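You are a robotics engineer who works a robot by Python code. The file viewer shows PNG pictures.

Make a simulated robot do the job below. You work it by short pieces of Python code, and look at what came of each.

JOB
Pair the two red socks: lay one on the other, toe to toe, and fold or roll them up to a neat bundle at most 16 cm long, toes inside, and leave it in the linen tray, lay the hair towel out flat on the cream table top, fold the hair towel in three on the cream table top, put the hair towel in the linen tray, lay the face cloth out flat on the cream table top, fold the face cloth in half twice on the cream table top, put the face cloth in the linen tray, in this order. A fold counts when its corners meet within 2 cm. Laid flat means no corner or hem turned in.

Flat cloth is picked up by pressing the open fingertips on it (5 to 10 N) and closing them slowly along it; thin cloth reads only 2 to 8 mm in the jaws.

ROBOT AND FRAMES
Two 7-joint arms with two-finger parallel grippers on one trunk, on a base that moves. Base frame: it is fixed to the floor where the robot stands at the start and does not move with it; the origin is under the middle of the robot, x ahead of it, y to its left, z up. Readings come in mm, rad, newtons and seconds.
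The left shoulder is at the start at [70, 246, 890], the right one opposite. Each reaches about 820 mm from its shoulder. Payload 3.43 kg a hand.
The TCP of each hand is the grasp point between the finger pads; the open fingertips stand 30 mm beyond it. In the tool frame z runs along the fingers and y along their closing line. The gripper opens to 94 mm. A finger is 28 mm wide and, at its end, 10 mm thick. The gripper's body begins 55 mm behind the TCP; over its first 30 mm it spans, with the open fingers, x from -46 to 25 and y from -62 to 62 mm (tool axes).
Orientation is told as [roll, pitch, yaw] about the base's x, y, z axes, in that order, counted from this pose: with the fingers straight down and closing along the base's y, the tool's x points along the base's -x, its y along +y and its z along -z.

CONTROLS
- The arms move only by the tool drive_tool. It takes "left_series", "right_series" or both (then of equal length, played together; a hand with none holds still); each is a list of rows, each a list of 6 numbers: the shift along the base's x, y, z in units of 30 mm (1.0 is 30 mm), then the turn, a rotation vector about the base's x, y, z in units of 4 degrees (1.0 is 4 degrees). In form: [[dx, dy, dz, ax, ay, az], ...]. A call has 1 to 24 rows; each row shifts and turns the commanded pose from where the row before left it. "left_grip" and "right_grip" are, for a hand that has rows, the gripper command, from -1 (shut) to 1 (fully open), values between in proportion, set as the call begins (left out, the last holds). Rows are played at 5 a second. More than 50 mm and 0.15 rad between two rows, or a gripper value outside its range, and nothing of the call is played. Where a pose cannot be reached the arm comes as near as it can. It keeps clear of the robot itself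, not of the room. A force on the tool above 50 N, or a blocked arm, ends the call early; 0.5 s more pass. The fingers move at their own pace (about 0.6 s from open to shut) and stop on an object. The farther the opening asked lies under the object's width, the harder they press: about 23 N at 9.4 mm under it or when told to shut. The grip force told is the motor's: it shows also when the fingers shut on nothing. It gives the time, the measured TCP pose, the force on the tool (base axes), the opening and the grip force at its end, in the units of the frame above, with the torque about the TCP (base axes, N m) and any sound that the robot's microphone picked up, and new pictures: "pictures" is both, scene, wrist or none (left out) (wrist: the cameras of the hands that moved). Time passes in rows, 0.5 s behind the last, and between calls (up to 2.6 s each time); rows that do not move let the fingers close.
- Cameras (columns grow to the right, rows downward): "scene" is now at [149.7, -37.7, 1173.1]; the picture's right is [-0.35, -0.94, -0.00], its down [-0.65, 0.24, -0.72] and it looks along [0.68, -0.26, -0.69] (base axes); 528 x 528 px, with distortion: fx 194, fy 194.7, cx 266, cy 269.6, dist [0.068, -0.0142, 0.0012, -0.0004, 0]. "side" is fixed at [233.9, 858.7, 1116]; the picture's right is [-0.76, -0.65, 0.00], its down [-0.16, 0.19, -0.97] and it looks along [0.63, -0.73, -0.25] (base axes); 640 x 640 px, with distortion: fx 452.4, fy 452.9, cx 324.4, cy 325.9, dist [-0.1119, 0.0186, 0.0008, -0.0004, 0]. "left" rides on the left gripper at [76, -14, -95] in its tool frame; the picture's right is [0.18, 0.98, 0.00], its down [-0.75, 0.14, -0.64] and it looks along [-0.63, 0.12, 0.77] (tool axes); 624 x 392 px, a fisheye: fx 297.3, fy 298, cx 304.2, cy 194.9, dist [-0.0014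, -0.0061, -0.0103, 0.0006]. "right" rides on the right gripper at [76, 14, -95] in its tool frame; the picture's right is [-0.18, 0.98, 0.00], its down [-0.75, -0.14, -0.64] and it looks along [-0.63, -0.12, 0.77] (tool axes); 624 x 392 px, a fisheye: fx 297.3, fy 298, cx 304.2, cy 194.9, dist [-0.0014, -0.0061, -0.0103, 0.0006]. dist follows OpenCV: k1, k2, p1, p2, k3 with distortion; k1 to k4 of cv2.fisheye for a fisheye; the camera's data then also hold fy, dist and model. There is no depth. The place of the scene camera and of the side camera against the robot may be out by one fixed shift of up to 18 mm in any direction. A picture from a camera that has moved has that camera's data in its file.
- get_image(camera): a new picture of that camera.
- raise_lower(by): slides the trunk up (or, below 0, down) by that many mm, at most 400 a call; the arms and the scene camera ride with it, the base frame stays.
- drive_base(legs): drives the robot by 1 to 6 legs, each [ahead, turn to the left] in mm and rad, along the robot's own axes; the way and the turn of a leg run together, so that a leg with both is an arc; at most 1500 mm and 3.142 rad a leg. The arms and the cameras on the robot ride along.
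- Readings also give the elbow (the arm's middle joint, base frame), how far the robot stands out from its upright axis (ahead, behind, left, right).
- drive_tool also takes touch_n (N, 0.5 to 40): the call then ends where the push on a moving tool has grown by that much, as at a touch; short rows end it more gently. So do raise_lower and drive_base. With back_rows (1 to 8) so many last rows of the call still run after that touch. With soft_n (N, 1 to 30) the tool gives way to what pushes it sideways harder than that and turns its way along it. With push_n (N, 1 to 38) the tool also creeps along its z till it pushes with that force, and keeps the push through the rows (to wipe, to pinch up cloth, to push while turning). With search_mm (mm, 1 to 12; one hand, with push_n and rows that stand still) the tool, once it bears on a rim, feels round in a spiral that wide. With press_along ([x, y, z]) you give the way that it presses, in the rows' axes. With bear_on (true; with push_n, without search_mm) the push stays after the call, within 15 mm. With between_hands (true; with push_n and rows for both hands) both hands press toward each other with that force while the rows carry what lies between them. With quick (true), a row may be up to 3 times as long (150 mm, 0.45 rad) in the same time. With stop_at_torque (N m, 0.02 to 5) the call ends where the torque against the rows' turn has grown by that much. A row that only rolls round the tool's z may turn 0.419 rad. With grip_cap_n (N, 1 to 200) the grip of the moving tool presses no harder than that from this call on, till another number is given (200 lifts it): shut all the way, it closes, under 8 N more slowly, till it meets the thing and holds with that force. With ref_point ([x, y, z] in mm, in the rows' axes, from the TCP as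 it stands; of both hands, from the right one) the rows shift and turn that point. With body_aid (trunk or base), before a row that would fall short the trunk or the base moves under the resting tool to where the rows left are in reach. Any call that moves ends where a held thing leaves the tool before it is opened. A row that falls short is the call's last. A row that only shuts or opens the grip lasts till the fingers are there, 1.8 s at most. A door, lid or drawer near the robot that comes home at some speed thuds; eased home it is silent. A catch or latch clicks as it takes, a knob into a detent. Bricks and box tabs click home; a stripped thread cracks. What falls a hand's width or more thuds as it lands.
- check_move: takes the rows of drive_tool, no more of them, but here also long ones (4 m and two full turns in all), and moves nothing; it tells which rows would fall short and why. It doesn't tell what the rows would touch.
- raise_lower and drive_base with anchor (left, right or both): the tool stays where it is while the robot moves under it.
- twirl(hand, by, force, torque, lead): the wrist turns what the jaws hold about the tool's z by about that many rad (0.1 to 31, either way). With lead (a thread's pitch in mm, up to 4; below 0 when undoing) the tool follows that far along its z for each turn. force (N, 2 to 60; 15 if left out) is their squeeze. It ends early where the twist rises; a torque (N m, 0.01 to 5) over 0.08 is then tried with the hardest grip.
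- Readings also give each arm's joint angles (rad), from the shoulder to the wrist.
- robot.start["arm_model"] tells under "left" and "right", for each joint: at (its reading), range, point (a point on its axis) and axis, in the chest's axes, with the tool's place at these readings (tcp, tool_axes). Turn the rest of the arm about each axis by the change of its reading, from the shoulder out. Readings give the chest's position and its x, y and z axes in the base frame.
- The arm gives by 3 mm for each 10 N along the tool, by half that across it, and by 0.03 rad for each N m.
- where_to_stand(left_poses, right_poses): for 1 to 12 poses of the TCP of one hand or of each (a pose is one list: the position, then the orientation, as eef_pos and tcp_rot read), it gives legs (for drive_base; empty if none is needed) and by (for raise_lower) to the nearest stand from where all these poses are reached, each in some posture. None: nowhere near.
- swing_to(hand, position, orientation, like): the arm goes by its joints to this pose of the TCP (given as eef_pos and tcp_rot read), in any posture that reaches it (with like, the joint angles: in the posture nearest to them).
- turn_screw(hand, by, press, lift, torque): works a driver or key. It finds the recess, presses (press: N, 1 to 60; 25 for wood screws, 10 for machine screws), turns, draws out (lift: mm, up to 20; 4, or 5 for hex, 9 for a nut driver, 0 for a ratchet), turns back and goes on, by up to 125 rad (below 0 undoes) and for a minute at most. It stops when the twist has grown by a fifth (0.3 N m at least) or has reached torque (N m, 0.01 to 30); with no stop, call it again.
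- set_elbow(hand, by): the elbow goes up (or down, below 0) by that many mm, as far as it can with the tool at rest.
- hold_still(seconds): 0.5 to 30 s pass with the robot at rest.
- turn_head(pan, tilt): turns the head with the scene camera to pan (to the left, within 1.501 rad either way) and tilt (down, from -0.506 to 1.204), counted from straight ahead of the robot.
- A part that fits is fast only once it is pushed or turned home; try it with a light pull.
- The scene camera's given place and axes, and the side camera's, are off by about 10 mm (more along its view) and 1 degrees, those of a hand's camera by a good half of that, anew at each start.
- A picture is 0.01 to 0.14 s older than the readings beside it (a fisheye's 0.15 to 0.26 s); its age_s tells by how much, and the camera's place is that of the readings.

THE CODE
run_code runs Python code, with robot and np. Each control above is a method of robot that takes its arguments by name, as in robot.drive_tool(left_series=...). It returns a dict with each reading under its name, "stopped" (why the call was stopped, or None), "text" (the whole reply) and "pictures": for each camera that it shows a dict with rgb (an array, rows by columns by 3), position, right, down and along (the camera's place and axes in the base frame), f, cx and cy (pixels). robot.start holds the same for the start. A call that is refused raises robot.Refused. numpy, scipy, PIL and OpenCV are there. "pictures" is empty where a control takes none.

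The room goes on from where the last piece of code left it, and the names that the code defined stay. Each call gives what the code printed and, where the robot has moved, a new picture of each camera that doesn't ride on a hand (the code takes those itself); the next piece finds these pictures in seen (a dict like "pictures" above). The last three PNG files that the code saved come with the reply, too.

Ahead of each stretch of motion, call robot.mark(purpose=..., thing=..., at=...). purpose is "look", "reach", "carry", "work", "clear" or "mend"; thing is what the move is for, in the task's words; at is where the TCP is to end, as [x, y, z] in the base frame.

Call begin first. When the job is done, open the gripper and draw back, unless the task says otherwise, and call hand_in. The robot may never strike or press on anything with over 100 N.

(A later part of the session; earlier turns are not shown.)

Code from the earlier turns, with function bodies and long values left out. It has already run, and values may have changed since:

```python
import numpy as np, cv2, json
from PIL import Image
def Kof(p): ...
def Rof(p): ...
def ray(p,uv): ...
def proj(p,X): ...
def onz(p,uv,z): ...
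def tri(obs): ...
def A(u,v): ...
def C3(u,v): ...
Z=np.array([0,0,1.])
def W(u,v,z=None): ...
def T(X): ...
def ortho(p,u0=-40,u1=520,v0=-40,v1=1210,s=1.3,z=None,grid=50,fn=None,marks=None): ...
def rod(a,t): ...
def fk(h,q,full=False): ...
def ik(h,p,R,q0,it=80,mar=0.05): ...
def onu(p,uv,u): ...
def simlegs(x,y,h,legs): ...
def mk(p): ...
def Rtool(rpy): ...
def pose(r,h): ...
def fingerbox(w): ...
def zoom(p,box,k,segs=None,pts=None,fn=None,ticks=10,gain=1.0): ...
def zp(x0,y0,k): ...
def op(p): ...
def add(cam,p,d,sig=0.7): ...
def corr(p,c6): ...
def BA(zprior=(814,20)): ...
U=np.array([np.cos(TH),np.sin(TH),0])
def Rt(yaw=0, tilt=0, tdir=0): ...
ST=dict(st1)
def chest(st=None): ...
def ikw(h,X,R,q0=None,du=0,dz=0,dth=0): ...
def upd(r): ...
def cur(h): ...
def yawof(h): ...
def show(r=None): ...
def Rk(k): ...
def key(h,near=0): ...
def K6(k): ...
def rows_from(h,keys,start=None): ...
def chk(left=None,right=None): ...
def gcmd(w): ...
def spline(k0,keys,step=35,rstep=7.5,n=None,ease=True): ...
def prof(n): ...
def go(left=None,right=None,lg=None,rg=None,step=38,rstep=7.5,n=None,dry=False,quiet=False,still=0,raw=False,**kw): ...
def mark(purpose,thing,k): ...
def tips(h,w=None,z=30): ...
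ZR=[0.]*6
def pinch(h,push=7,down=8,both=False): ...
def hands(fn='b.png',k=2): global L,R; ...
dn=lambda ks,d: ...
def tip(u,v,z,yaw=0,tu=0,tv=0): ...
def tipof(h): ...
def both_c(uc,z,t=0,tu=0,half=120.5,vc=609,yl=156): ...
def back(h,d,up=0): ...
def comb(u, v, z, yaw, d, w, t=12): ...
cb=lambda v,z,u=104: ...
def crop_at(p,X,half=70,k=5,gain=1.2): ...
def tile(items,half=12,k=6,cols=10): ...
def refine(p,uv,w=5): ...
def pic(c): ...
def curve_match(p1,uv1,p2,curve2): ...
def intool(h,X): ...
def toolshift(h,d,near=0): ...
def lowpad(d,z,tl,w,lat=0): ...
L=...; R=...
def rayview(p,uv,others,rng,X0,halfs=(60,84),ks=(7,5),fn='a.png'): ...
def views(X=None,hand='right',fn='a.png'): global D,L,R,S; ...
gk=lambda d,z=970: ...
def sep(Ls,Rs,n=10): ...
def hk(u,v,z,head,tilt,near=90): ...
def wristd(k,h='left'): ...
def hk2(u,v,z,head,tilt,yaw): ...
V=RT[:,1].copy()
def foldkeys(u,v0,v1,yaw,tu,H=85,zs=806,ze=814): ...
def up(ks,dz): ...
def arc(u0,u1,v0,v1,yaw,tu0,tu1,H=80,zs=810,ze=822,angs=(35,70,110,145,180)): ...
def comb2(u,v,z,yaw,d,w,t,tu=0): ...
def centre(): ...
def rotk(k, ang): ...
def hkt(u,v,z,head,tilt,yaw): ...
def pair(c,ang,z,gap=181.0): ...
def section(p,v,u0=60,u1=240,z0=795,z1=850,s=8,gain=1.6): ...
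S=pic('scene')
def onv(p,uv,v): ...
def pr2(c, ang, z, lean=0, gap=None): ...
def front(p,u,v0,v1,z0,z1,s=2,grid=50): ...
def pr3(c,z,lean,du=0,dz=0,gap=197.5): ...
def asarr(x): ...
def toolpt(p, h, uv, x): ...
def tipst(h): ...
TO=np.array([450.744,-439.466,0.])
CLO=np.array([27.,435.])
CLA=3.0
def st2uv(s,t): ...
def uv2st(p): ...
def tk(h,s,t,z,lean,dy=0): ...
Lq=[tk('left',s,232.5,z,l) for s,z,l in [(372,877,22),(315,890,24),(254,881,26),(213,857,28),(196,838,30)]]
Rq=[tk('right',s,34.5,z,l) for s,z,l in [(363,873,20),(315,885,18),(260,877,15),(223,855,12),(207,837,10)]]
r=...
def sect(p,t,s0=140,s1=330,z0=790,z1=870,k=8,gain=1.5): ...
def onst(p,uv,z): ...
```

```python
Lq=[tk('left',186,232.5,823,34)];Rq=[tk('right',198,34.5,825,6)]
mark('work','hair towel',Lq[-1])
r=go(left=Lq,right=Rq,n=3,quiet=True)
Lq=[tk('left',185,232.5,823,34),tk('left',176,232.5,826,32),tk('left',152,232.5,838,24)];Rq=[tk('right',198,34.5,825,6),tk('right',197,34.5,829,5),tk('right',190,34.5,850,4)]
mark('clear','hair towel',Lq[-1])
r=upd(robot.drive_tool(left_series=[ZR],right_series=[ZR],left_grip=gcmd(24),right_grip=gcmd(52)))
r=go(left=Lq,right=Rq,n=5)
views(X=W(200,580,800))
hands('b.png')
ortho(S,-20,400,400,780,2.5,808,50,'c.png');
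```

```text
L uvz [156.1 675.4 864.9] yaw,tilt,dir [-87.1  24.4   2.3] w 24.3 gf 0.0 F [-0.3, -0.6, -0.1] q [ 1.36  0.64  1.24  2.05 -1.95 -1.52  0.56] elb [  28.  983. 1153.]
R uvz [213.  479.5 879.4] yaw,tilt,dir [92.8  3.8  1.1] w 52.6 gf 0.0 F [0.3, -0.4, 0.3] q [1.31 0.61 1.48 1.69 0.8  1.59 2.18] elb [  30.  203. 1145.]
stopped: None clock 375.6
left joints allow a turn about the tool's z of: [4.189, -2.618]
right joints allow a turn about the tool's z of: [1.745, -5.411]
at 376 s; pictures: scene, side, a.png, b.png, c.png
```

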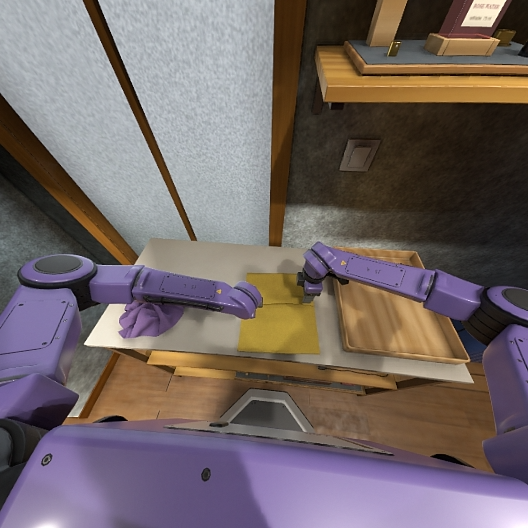

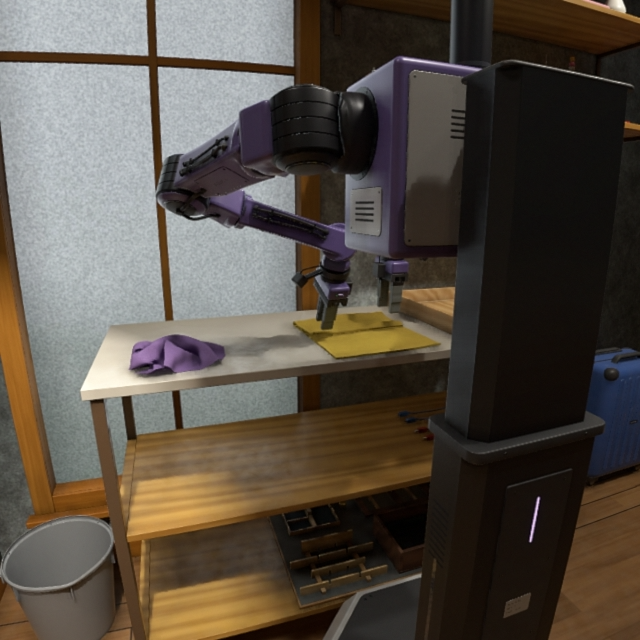

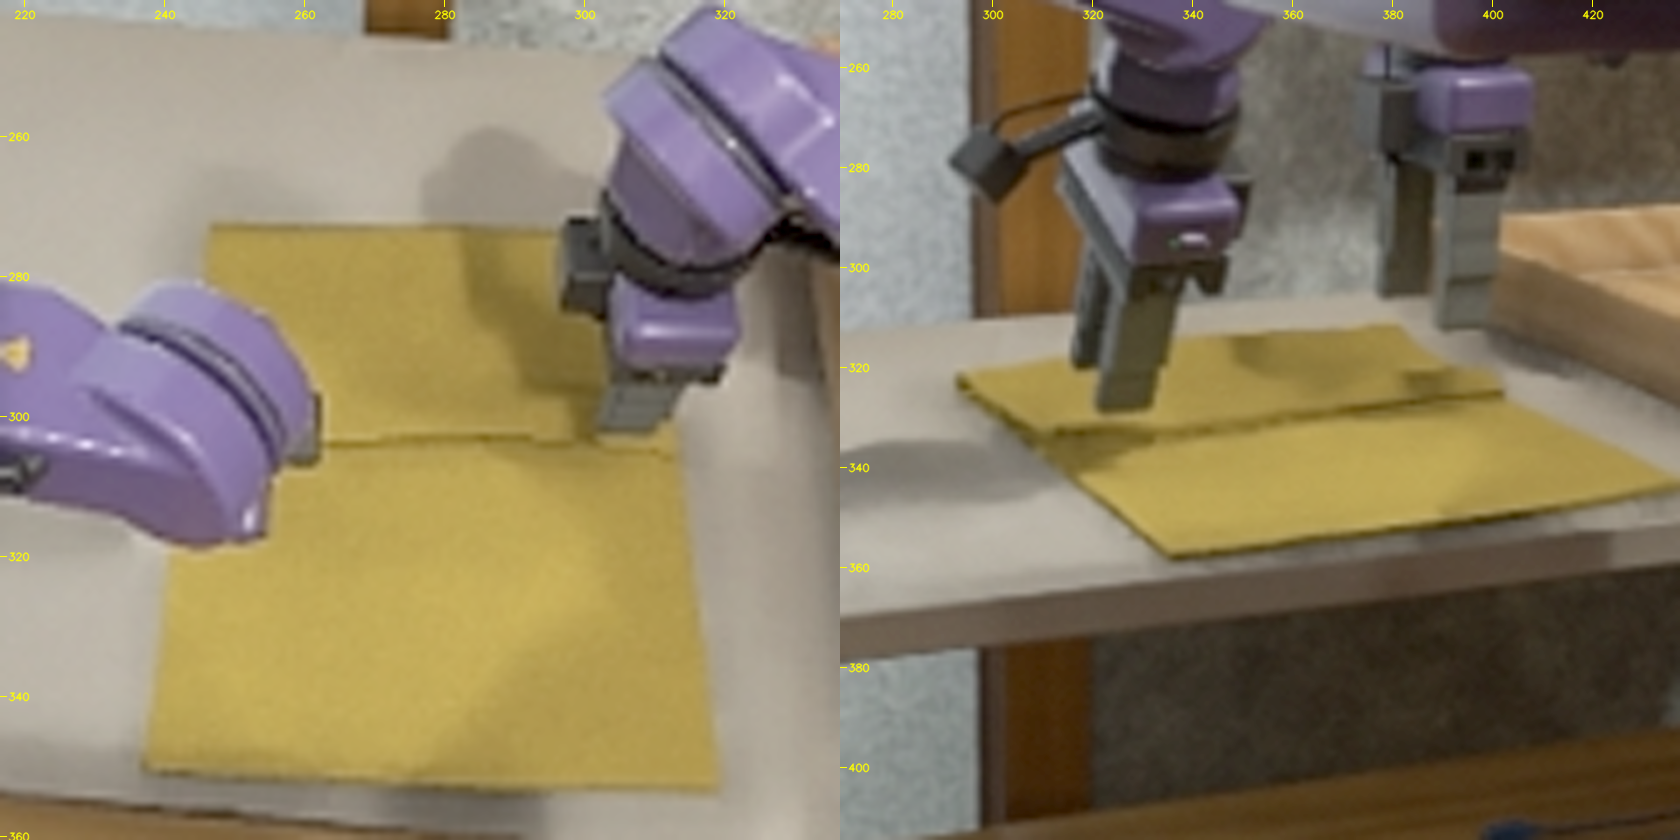

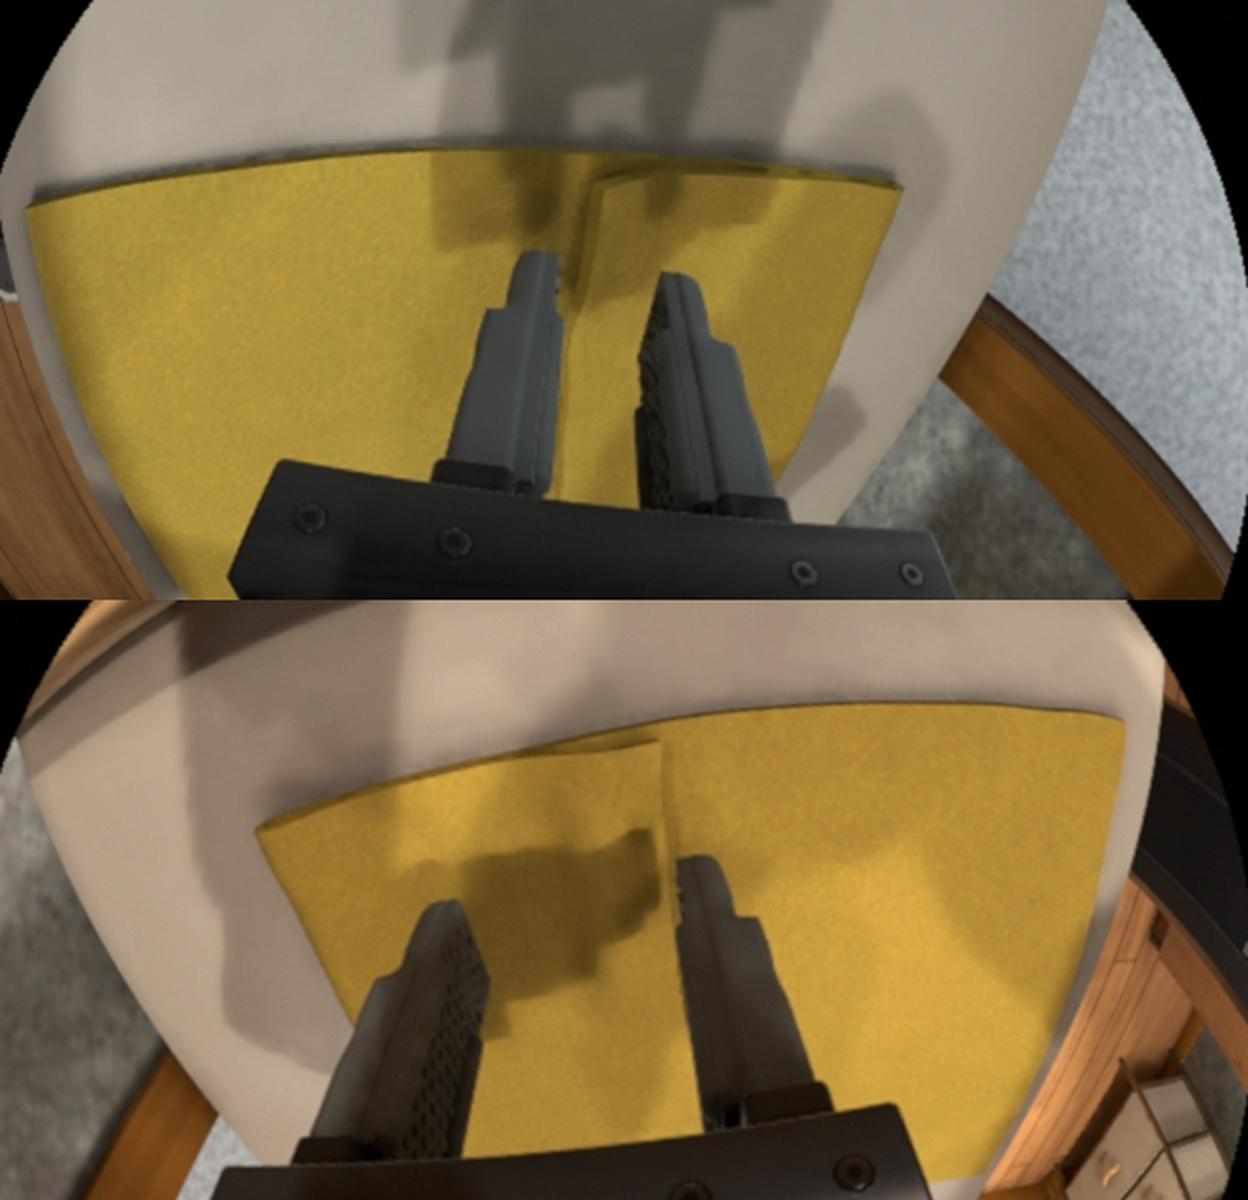

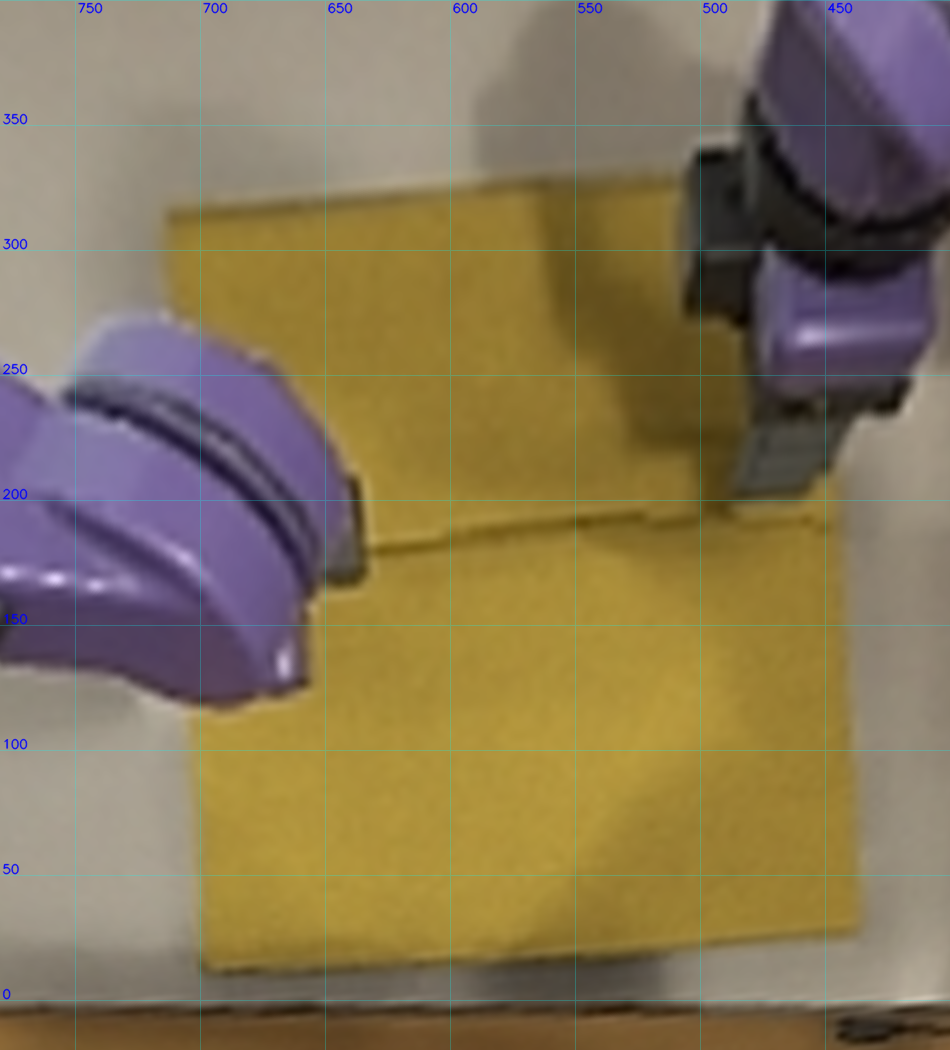

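```python
print('L near',onst(L,(13,105),805),'flap end',onst(L,(303,94),811),onst(L,(283,200),811),'crease',onst(L,(451,94),807))
print('R near',onst(R,(563,61),805),'flap end',onst(R,(330,71),811),onst(R,(345,230),811),'crease',onst(R,(128,116),807))
Image.fromarray(np.hstack([L['rgb'][60:130,260:470]])).resize((210*7,70*7),Image.LANCZOS).save('a.png')
Image.fromarray(np.hstack([R['rgb'][50:130,120:350]])).resize((230*7,80*7),Image.LANCZOS).save('b.png')
```

```text
L near [  1.  264.8] flap end [162.5 254.4] [162.9 174.5] crease [301.9 261.4]
R near [-0.4  2.4] flap end [164.    4.7] [169.8 129.6] crease [305.6   4.1]
at 376 s; pictures: a.png, b.png
```

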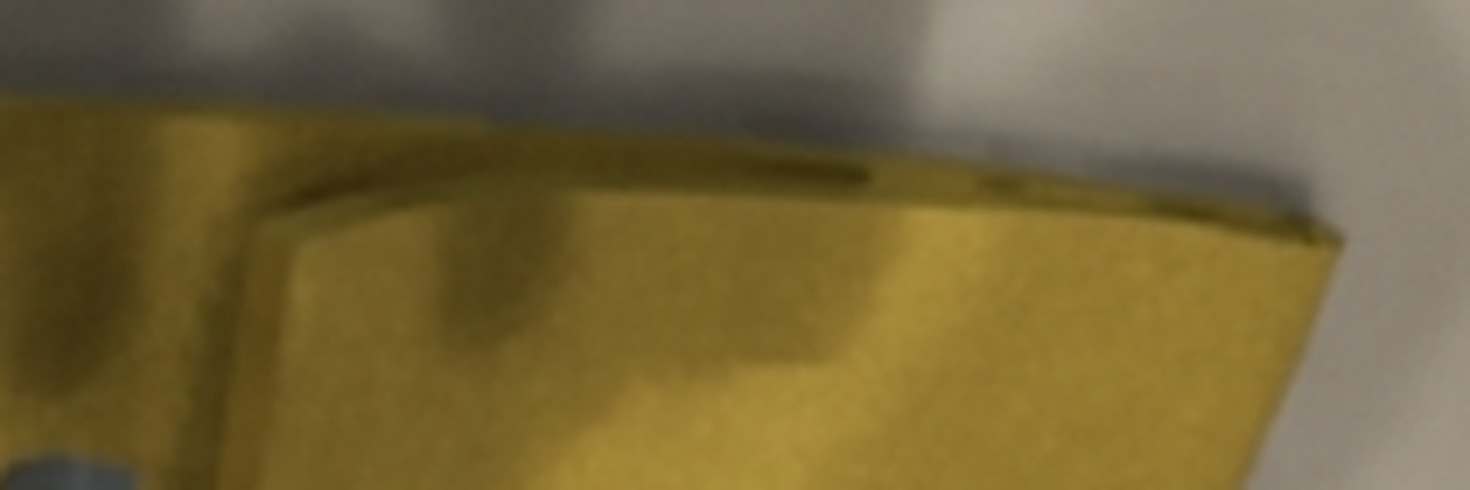

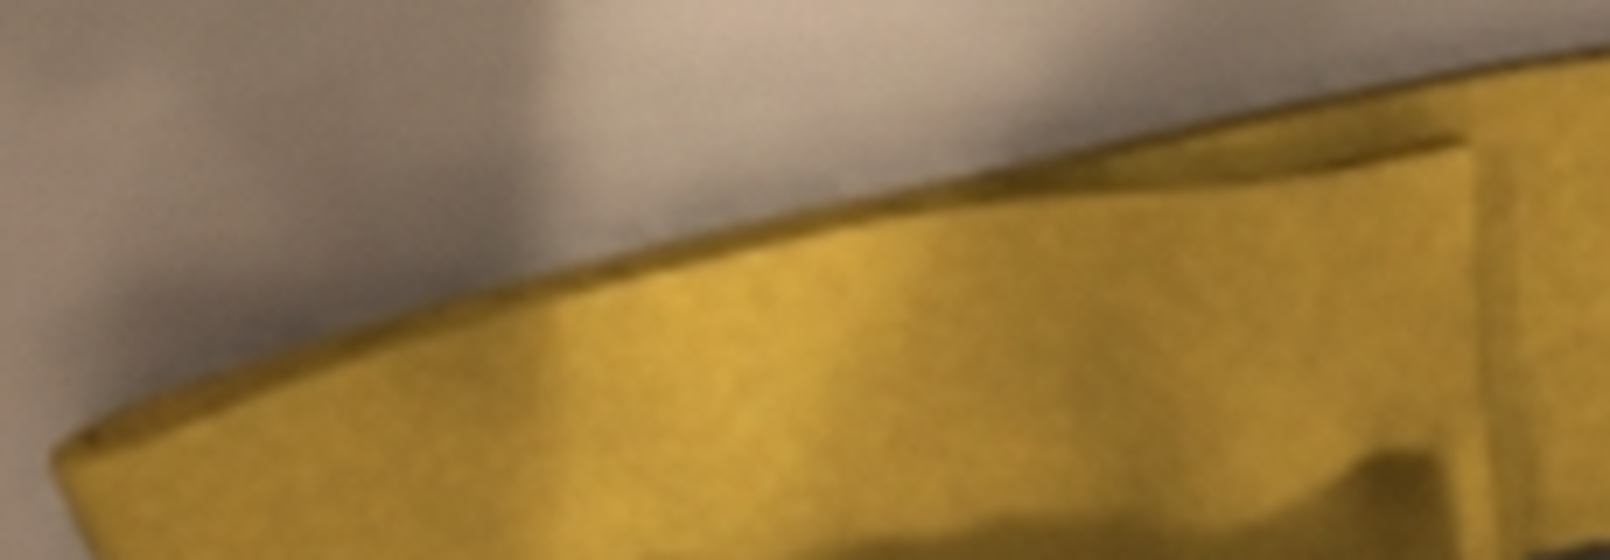

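```python
Lq=[tk('left',80,232,836,10),tk('left',31,232,813,0)];Rq=[tk('right',95,34,842,2),tk('right',31,34,813,0)]
r=go(left=Lq,right=Rq,step=28,dry=True)
if 'every row' in r['text']:
    mark('reach','hair towel',Lq[-1])
    r=go(left=Lq,right=Rq,step=28,lg=gcmd(46),rg=gcmd(46))
    hands('b.png')
    print(tipst('left'),tipst('right'))
```

```text
7 rows: every row is in reach
L uvz [ 44.1 666.7 842.6] yaw,tilt,dir [ -87.     0.2 -132. ] w 0.0 gf 16.7 F [0.6, 0.1, -0.3] q [ 1.31  0.65  1.24  2.13 -1.58 -1.52  0.51] elb [  25.  985. 1139.]
R uvz [ 56.1 468.7 844.2] yaw,tilt,dir [92.9  0.2  2.9] w 0.0 gf 16.3 F [-0.1, 0.2, 0.0] q [1.2  0.8  1.35 2.16 0.6  1.59 2.5 ] elb [  -7.  154. 1126.]
stopped: None clock 377.5
left joints allow a turn about the tool's z of: [3.491, -2.443]
right joints allow a turn about the tool's z of: [1.745, -6.109]
[ 29.1 230.4 812.6] [ 31.   32.1 814.2]
at 378 s; pictures: scene, side, b.png
```

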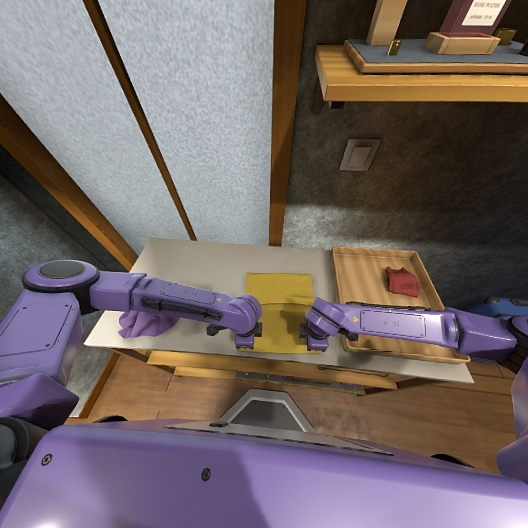

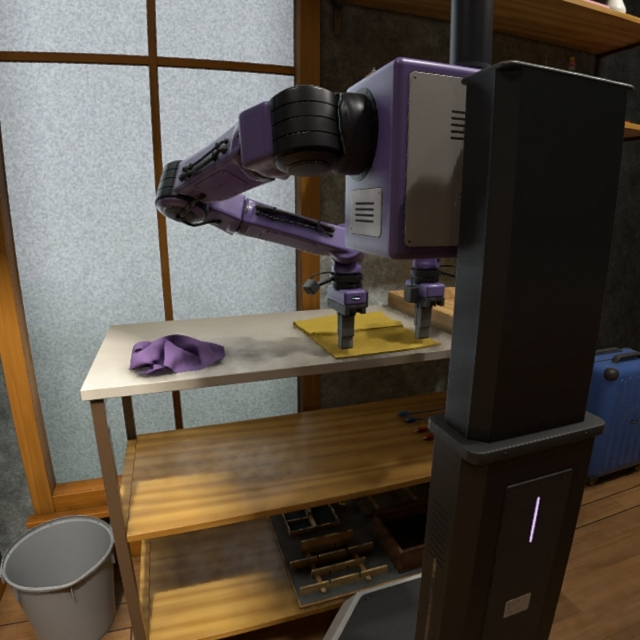

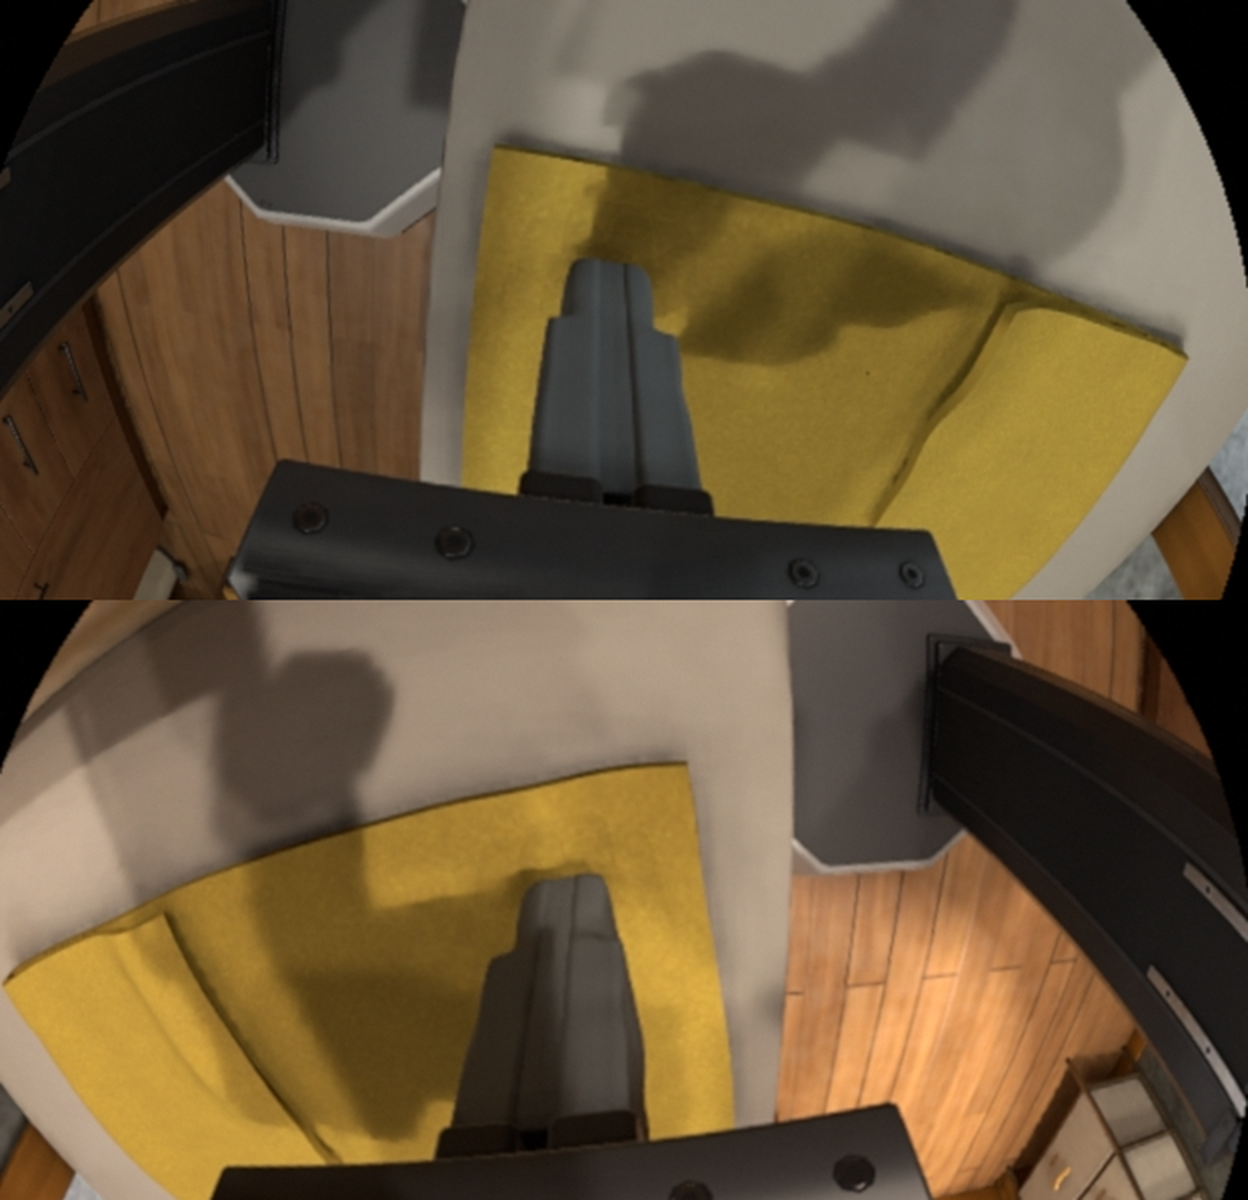

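```python
r=go(left=[tk('left',31.5,232,811,0)],right=[tk('right',31,33.5,811,0)],n=2,lg=46,rg=46)
assert 43<ST['left_gripper_width']<49 if 'left_gripper_width' in ST else True
print([k for k in ST if 'left' in k])
hands('b.png')
```

```text
L uvz [ 46.1 668.1 841.9] yaw,tilt,dir [ -87.     0.2 -177. ] w 46.2 gf 0.1 F [0.2, -0.6, 0.0] q [ 1.31  0.65  1.24  2.12 -1.57 -1.52  0.5 ] elb [  25.  985. 1139.]
R uvz [ 57.3 469.9 840.8] yaw,tilt,dir [ 93.2   0.1 -86.8] w 45.5 gf 0.1 F [0.2, -0.2, 0.6] q [1.2  0.79 1.35 2.15 0.6  1.58 2.5 ] elb [  -8.  155. 1124.]
stopped: None clock 378.3
left joints allow a turn about the tool's z of: [3.491, -2.443]
right joints allow a turn about the tool's z of: [1.745, -6.109]
['left_eef_pos', 'left_tcp_rot', 'left_wrist_force', 'left_torque', 'left_grip_width', 'left_gripper_force', 'left_joint angles', 'left_elbow', 'trunk travel left (down, up)', "left joints allow a turn about the tool's z of", 'stopped in row 6 (left hand)', 'left_mean force', 'left_still pressing with', 'left hand out of reach, approached as far as the arm can', 'stopped in row 5 (left hand)']
at 378 s; pictures: scene, side, b.png
```

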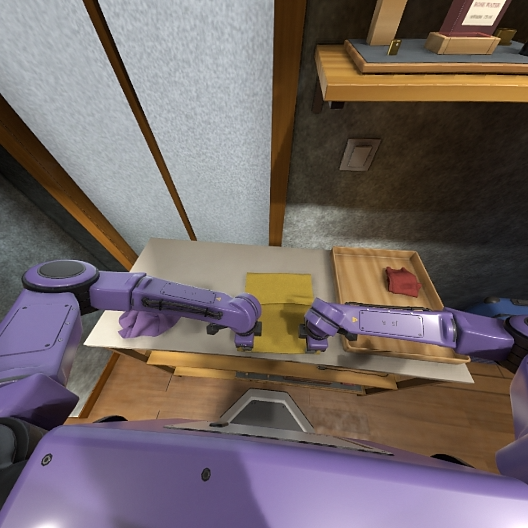

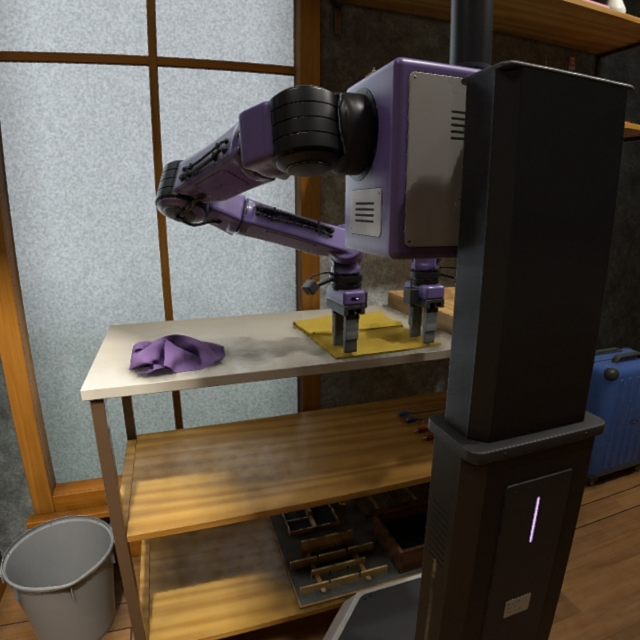

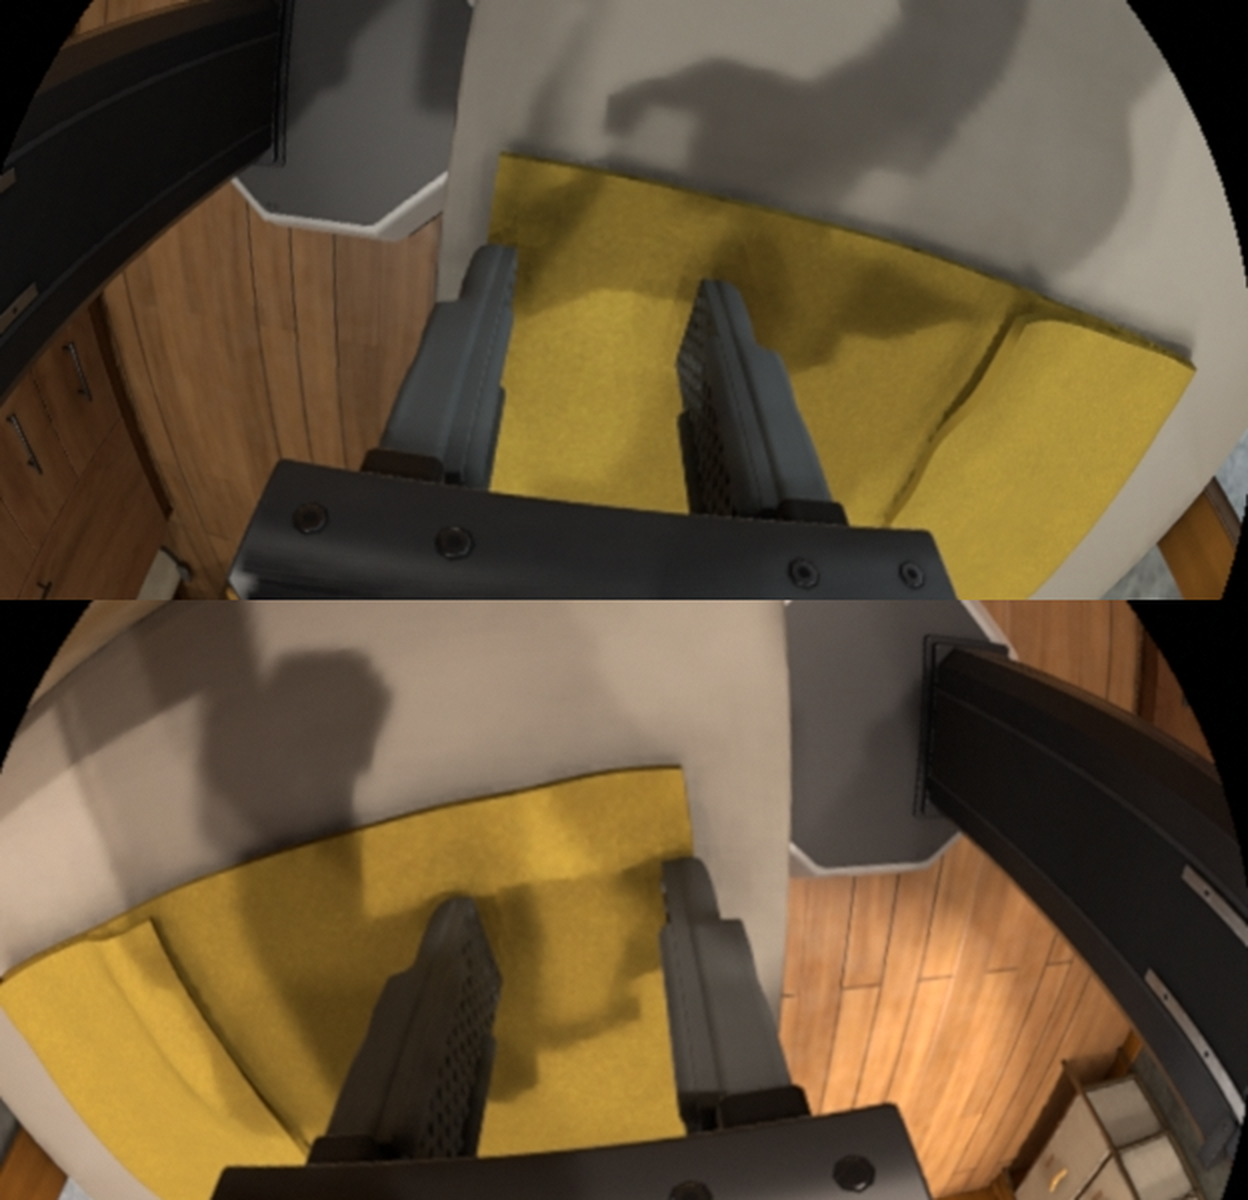

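```python
r=pinch('left',both=True)
hands('b.png')
S=pic('scene');ortho(S,-20,400,400,780,2.5,808,50,'c.png');
print(tipst('left'),tipst('right'))
```

```text
touch [array([ 47.8, 668.8, 834.9]), array([ 57.7, 471.3, 834.6])] [[0.8, -0.3, 0.8], [0.1, -0.8, 1.9]] True
L uvz [ 46.4 668.9 834.1] yaw,tilt,dir [-86.7   0.2  93.3] w 7.8 gf 2.9 F [0.4, -0.1, 5.9] q [ 1.32  0.64  1.21  2.11 -1.59 -1.5   0.5 ] elb [  27.  982. 1141.]
R uvz [ 58.2 471.6 833.9] yaw,tilt,dir [93.4  0.2 59.7] w 5.5 gf 21.5 F [0.0, -1.1, 7.0] q [1.19 0.78 1.35 2.13 0.6  1.56 2.5 ] elb [  -7.  155. 1123.]
stopped: None clock 386.3
left joints allow a turn about the tool's z of: [3.491, -2.443]
right joints allow a turn about the tool's z of: [1.745, -6.109]
[ 31.6 232.7 804.1] [ 33.2  35.  803.9]
at 386 s; pictures: scene, side, b.png, c.png
```

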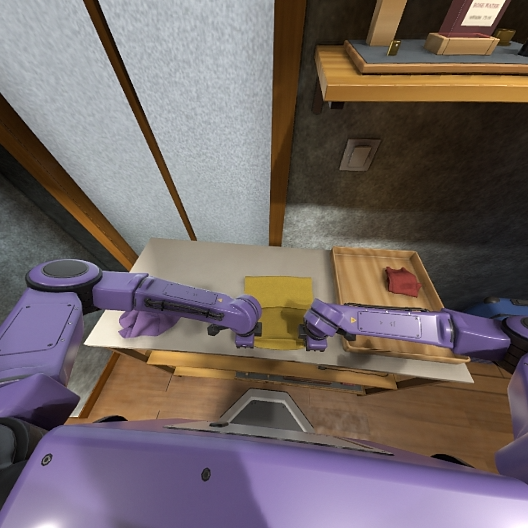

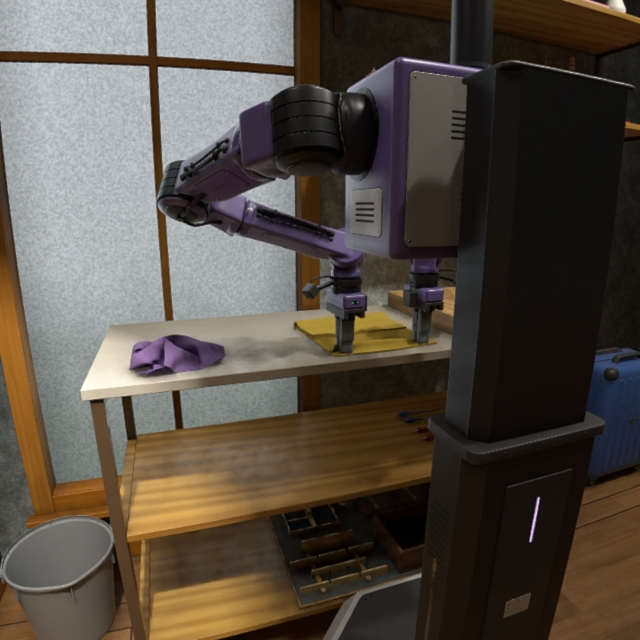

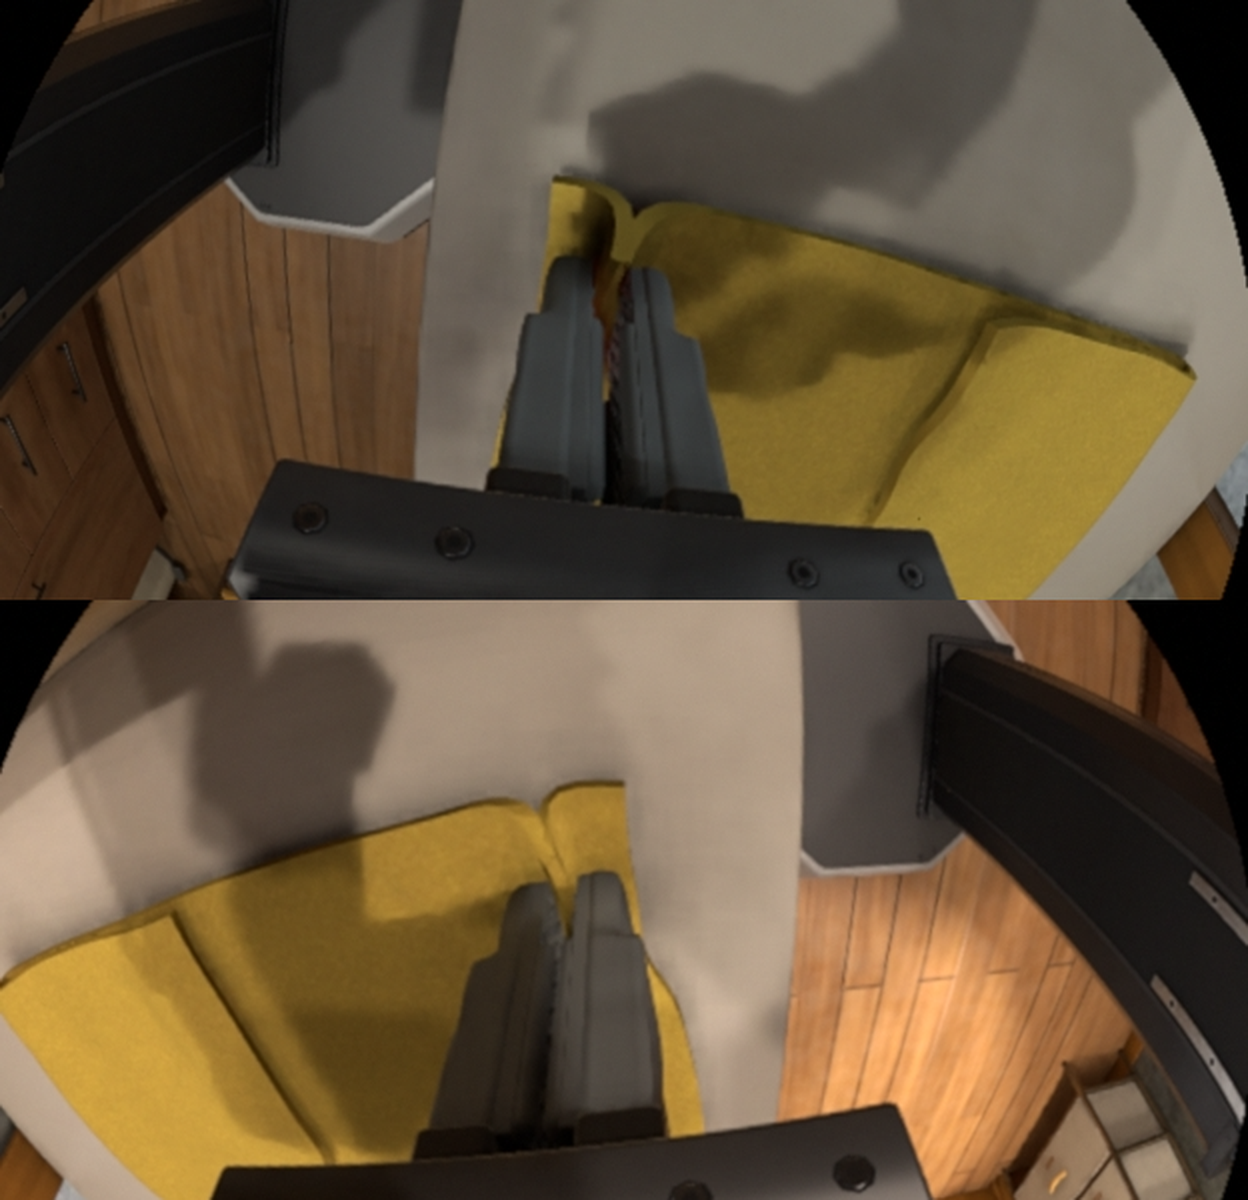

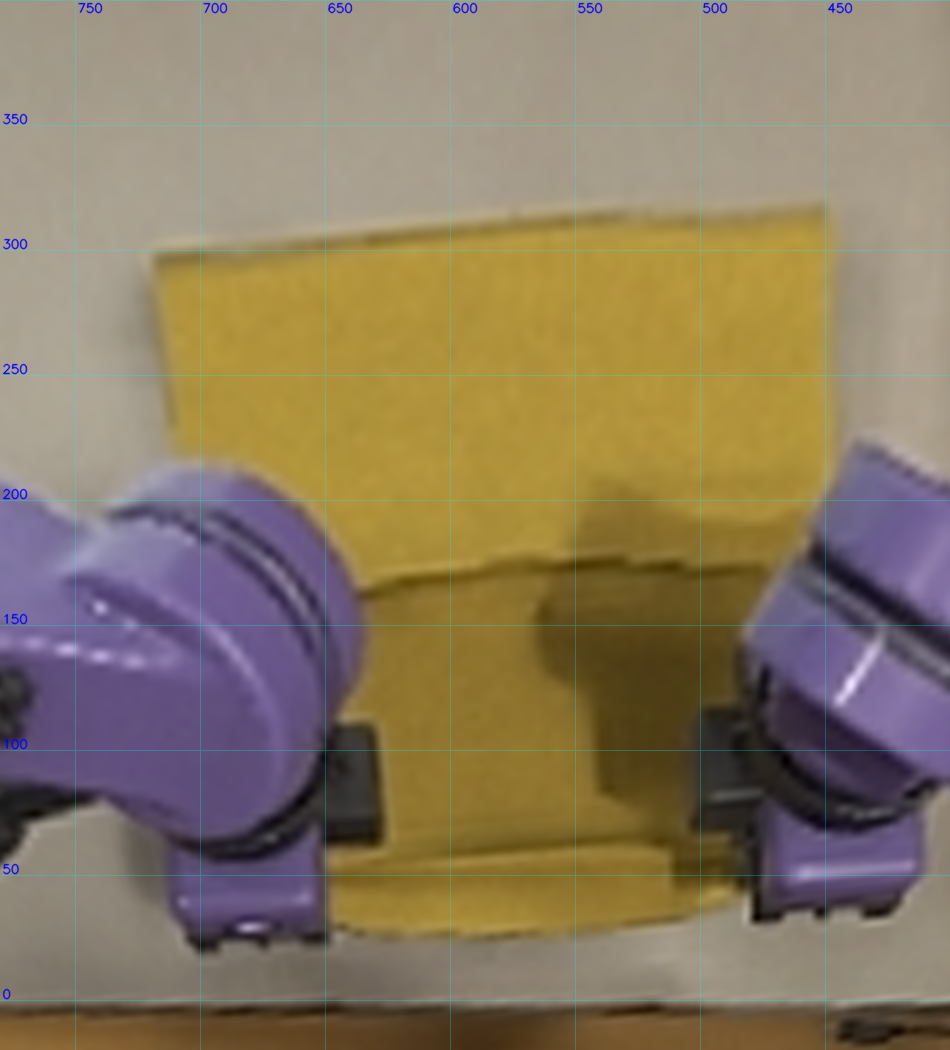

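```python
fa=[(187,824,0),(167,850,0),(132,865,-3),(80,868,-10),(32,853,-16),(4,835,-18)]
Lq=[tk('left',225-d_,233,z,l) for d_,z,l in fa];Rq=[tk('right',229-d_,35,z,l) for d_,z,l in fa]
r=go(left=Lq,right=Rq,step=18,dry=True)
if 'every row' in r['text']:
    mark('work','hair towel',Lq[-1])
    r=go(left=Lq,right=Rq,step=18,grip_cap_n=200)
    views(X=W(200,580,800))
    hands('b.png')
    ortho(S,-20,400,400,780,2.5,812,50,'c.png');
    print(tipst('left'),tipst('right'))
```

```text
16 rows: every row is in reach
L uvz [245.5 679.9 861.2] yaw,tilt,dir [ -87.1   18.1 -176.7] w 4.3 gf 22.2 F [0.4, -1.1, -0.1] q [ 1.34  0.3   1.41  1.08 -0.87 -1.78 -0.21] elb [  61.  892. 1146.]
R uvz [258.5 482.  860.7] yaw,tilt,dir [  92.8   18.2 -177.6] w 4.8 gf 20.8 F [0.0, 1.0, 0.7] q [1.34 0.28 1.41 1.   1.13 1.83 1.66] elb [  63.  288. 1146.]
stopped: None clock 390.4
left joints allow a turn about the tool's z of: [2.967, -4.014]
right joints allow a turn about the tool's z of: [1.396, -4.712]
[221.7 233.1 832.7] [224.3  35.  832.2]
at 390 s; pictures: scene, side, a.png, b.png, c.png
```

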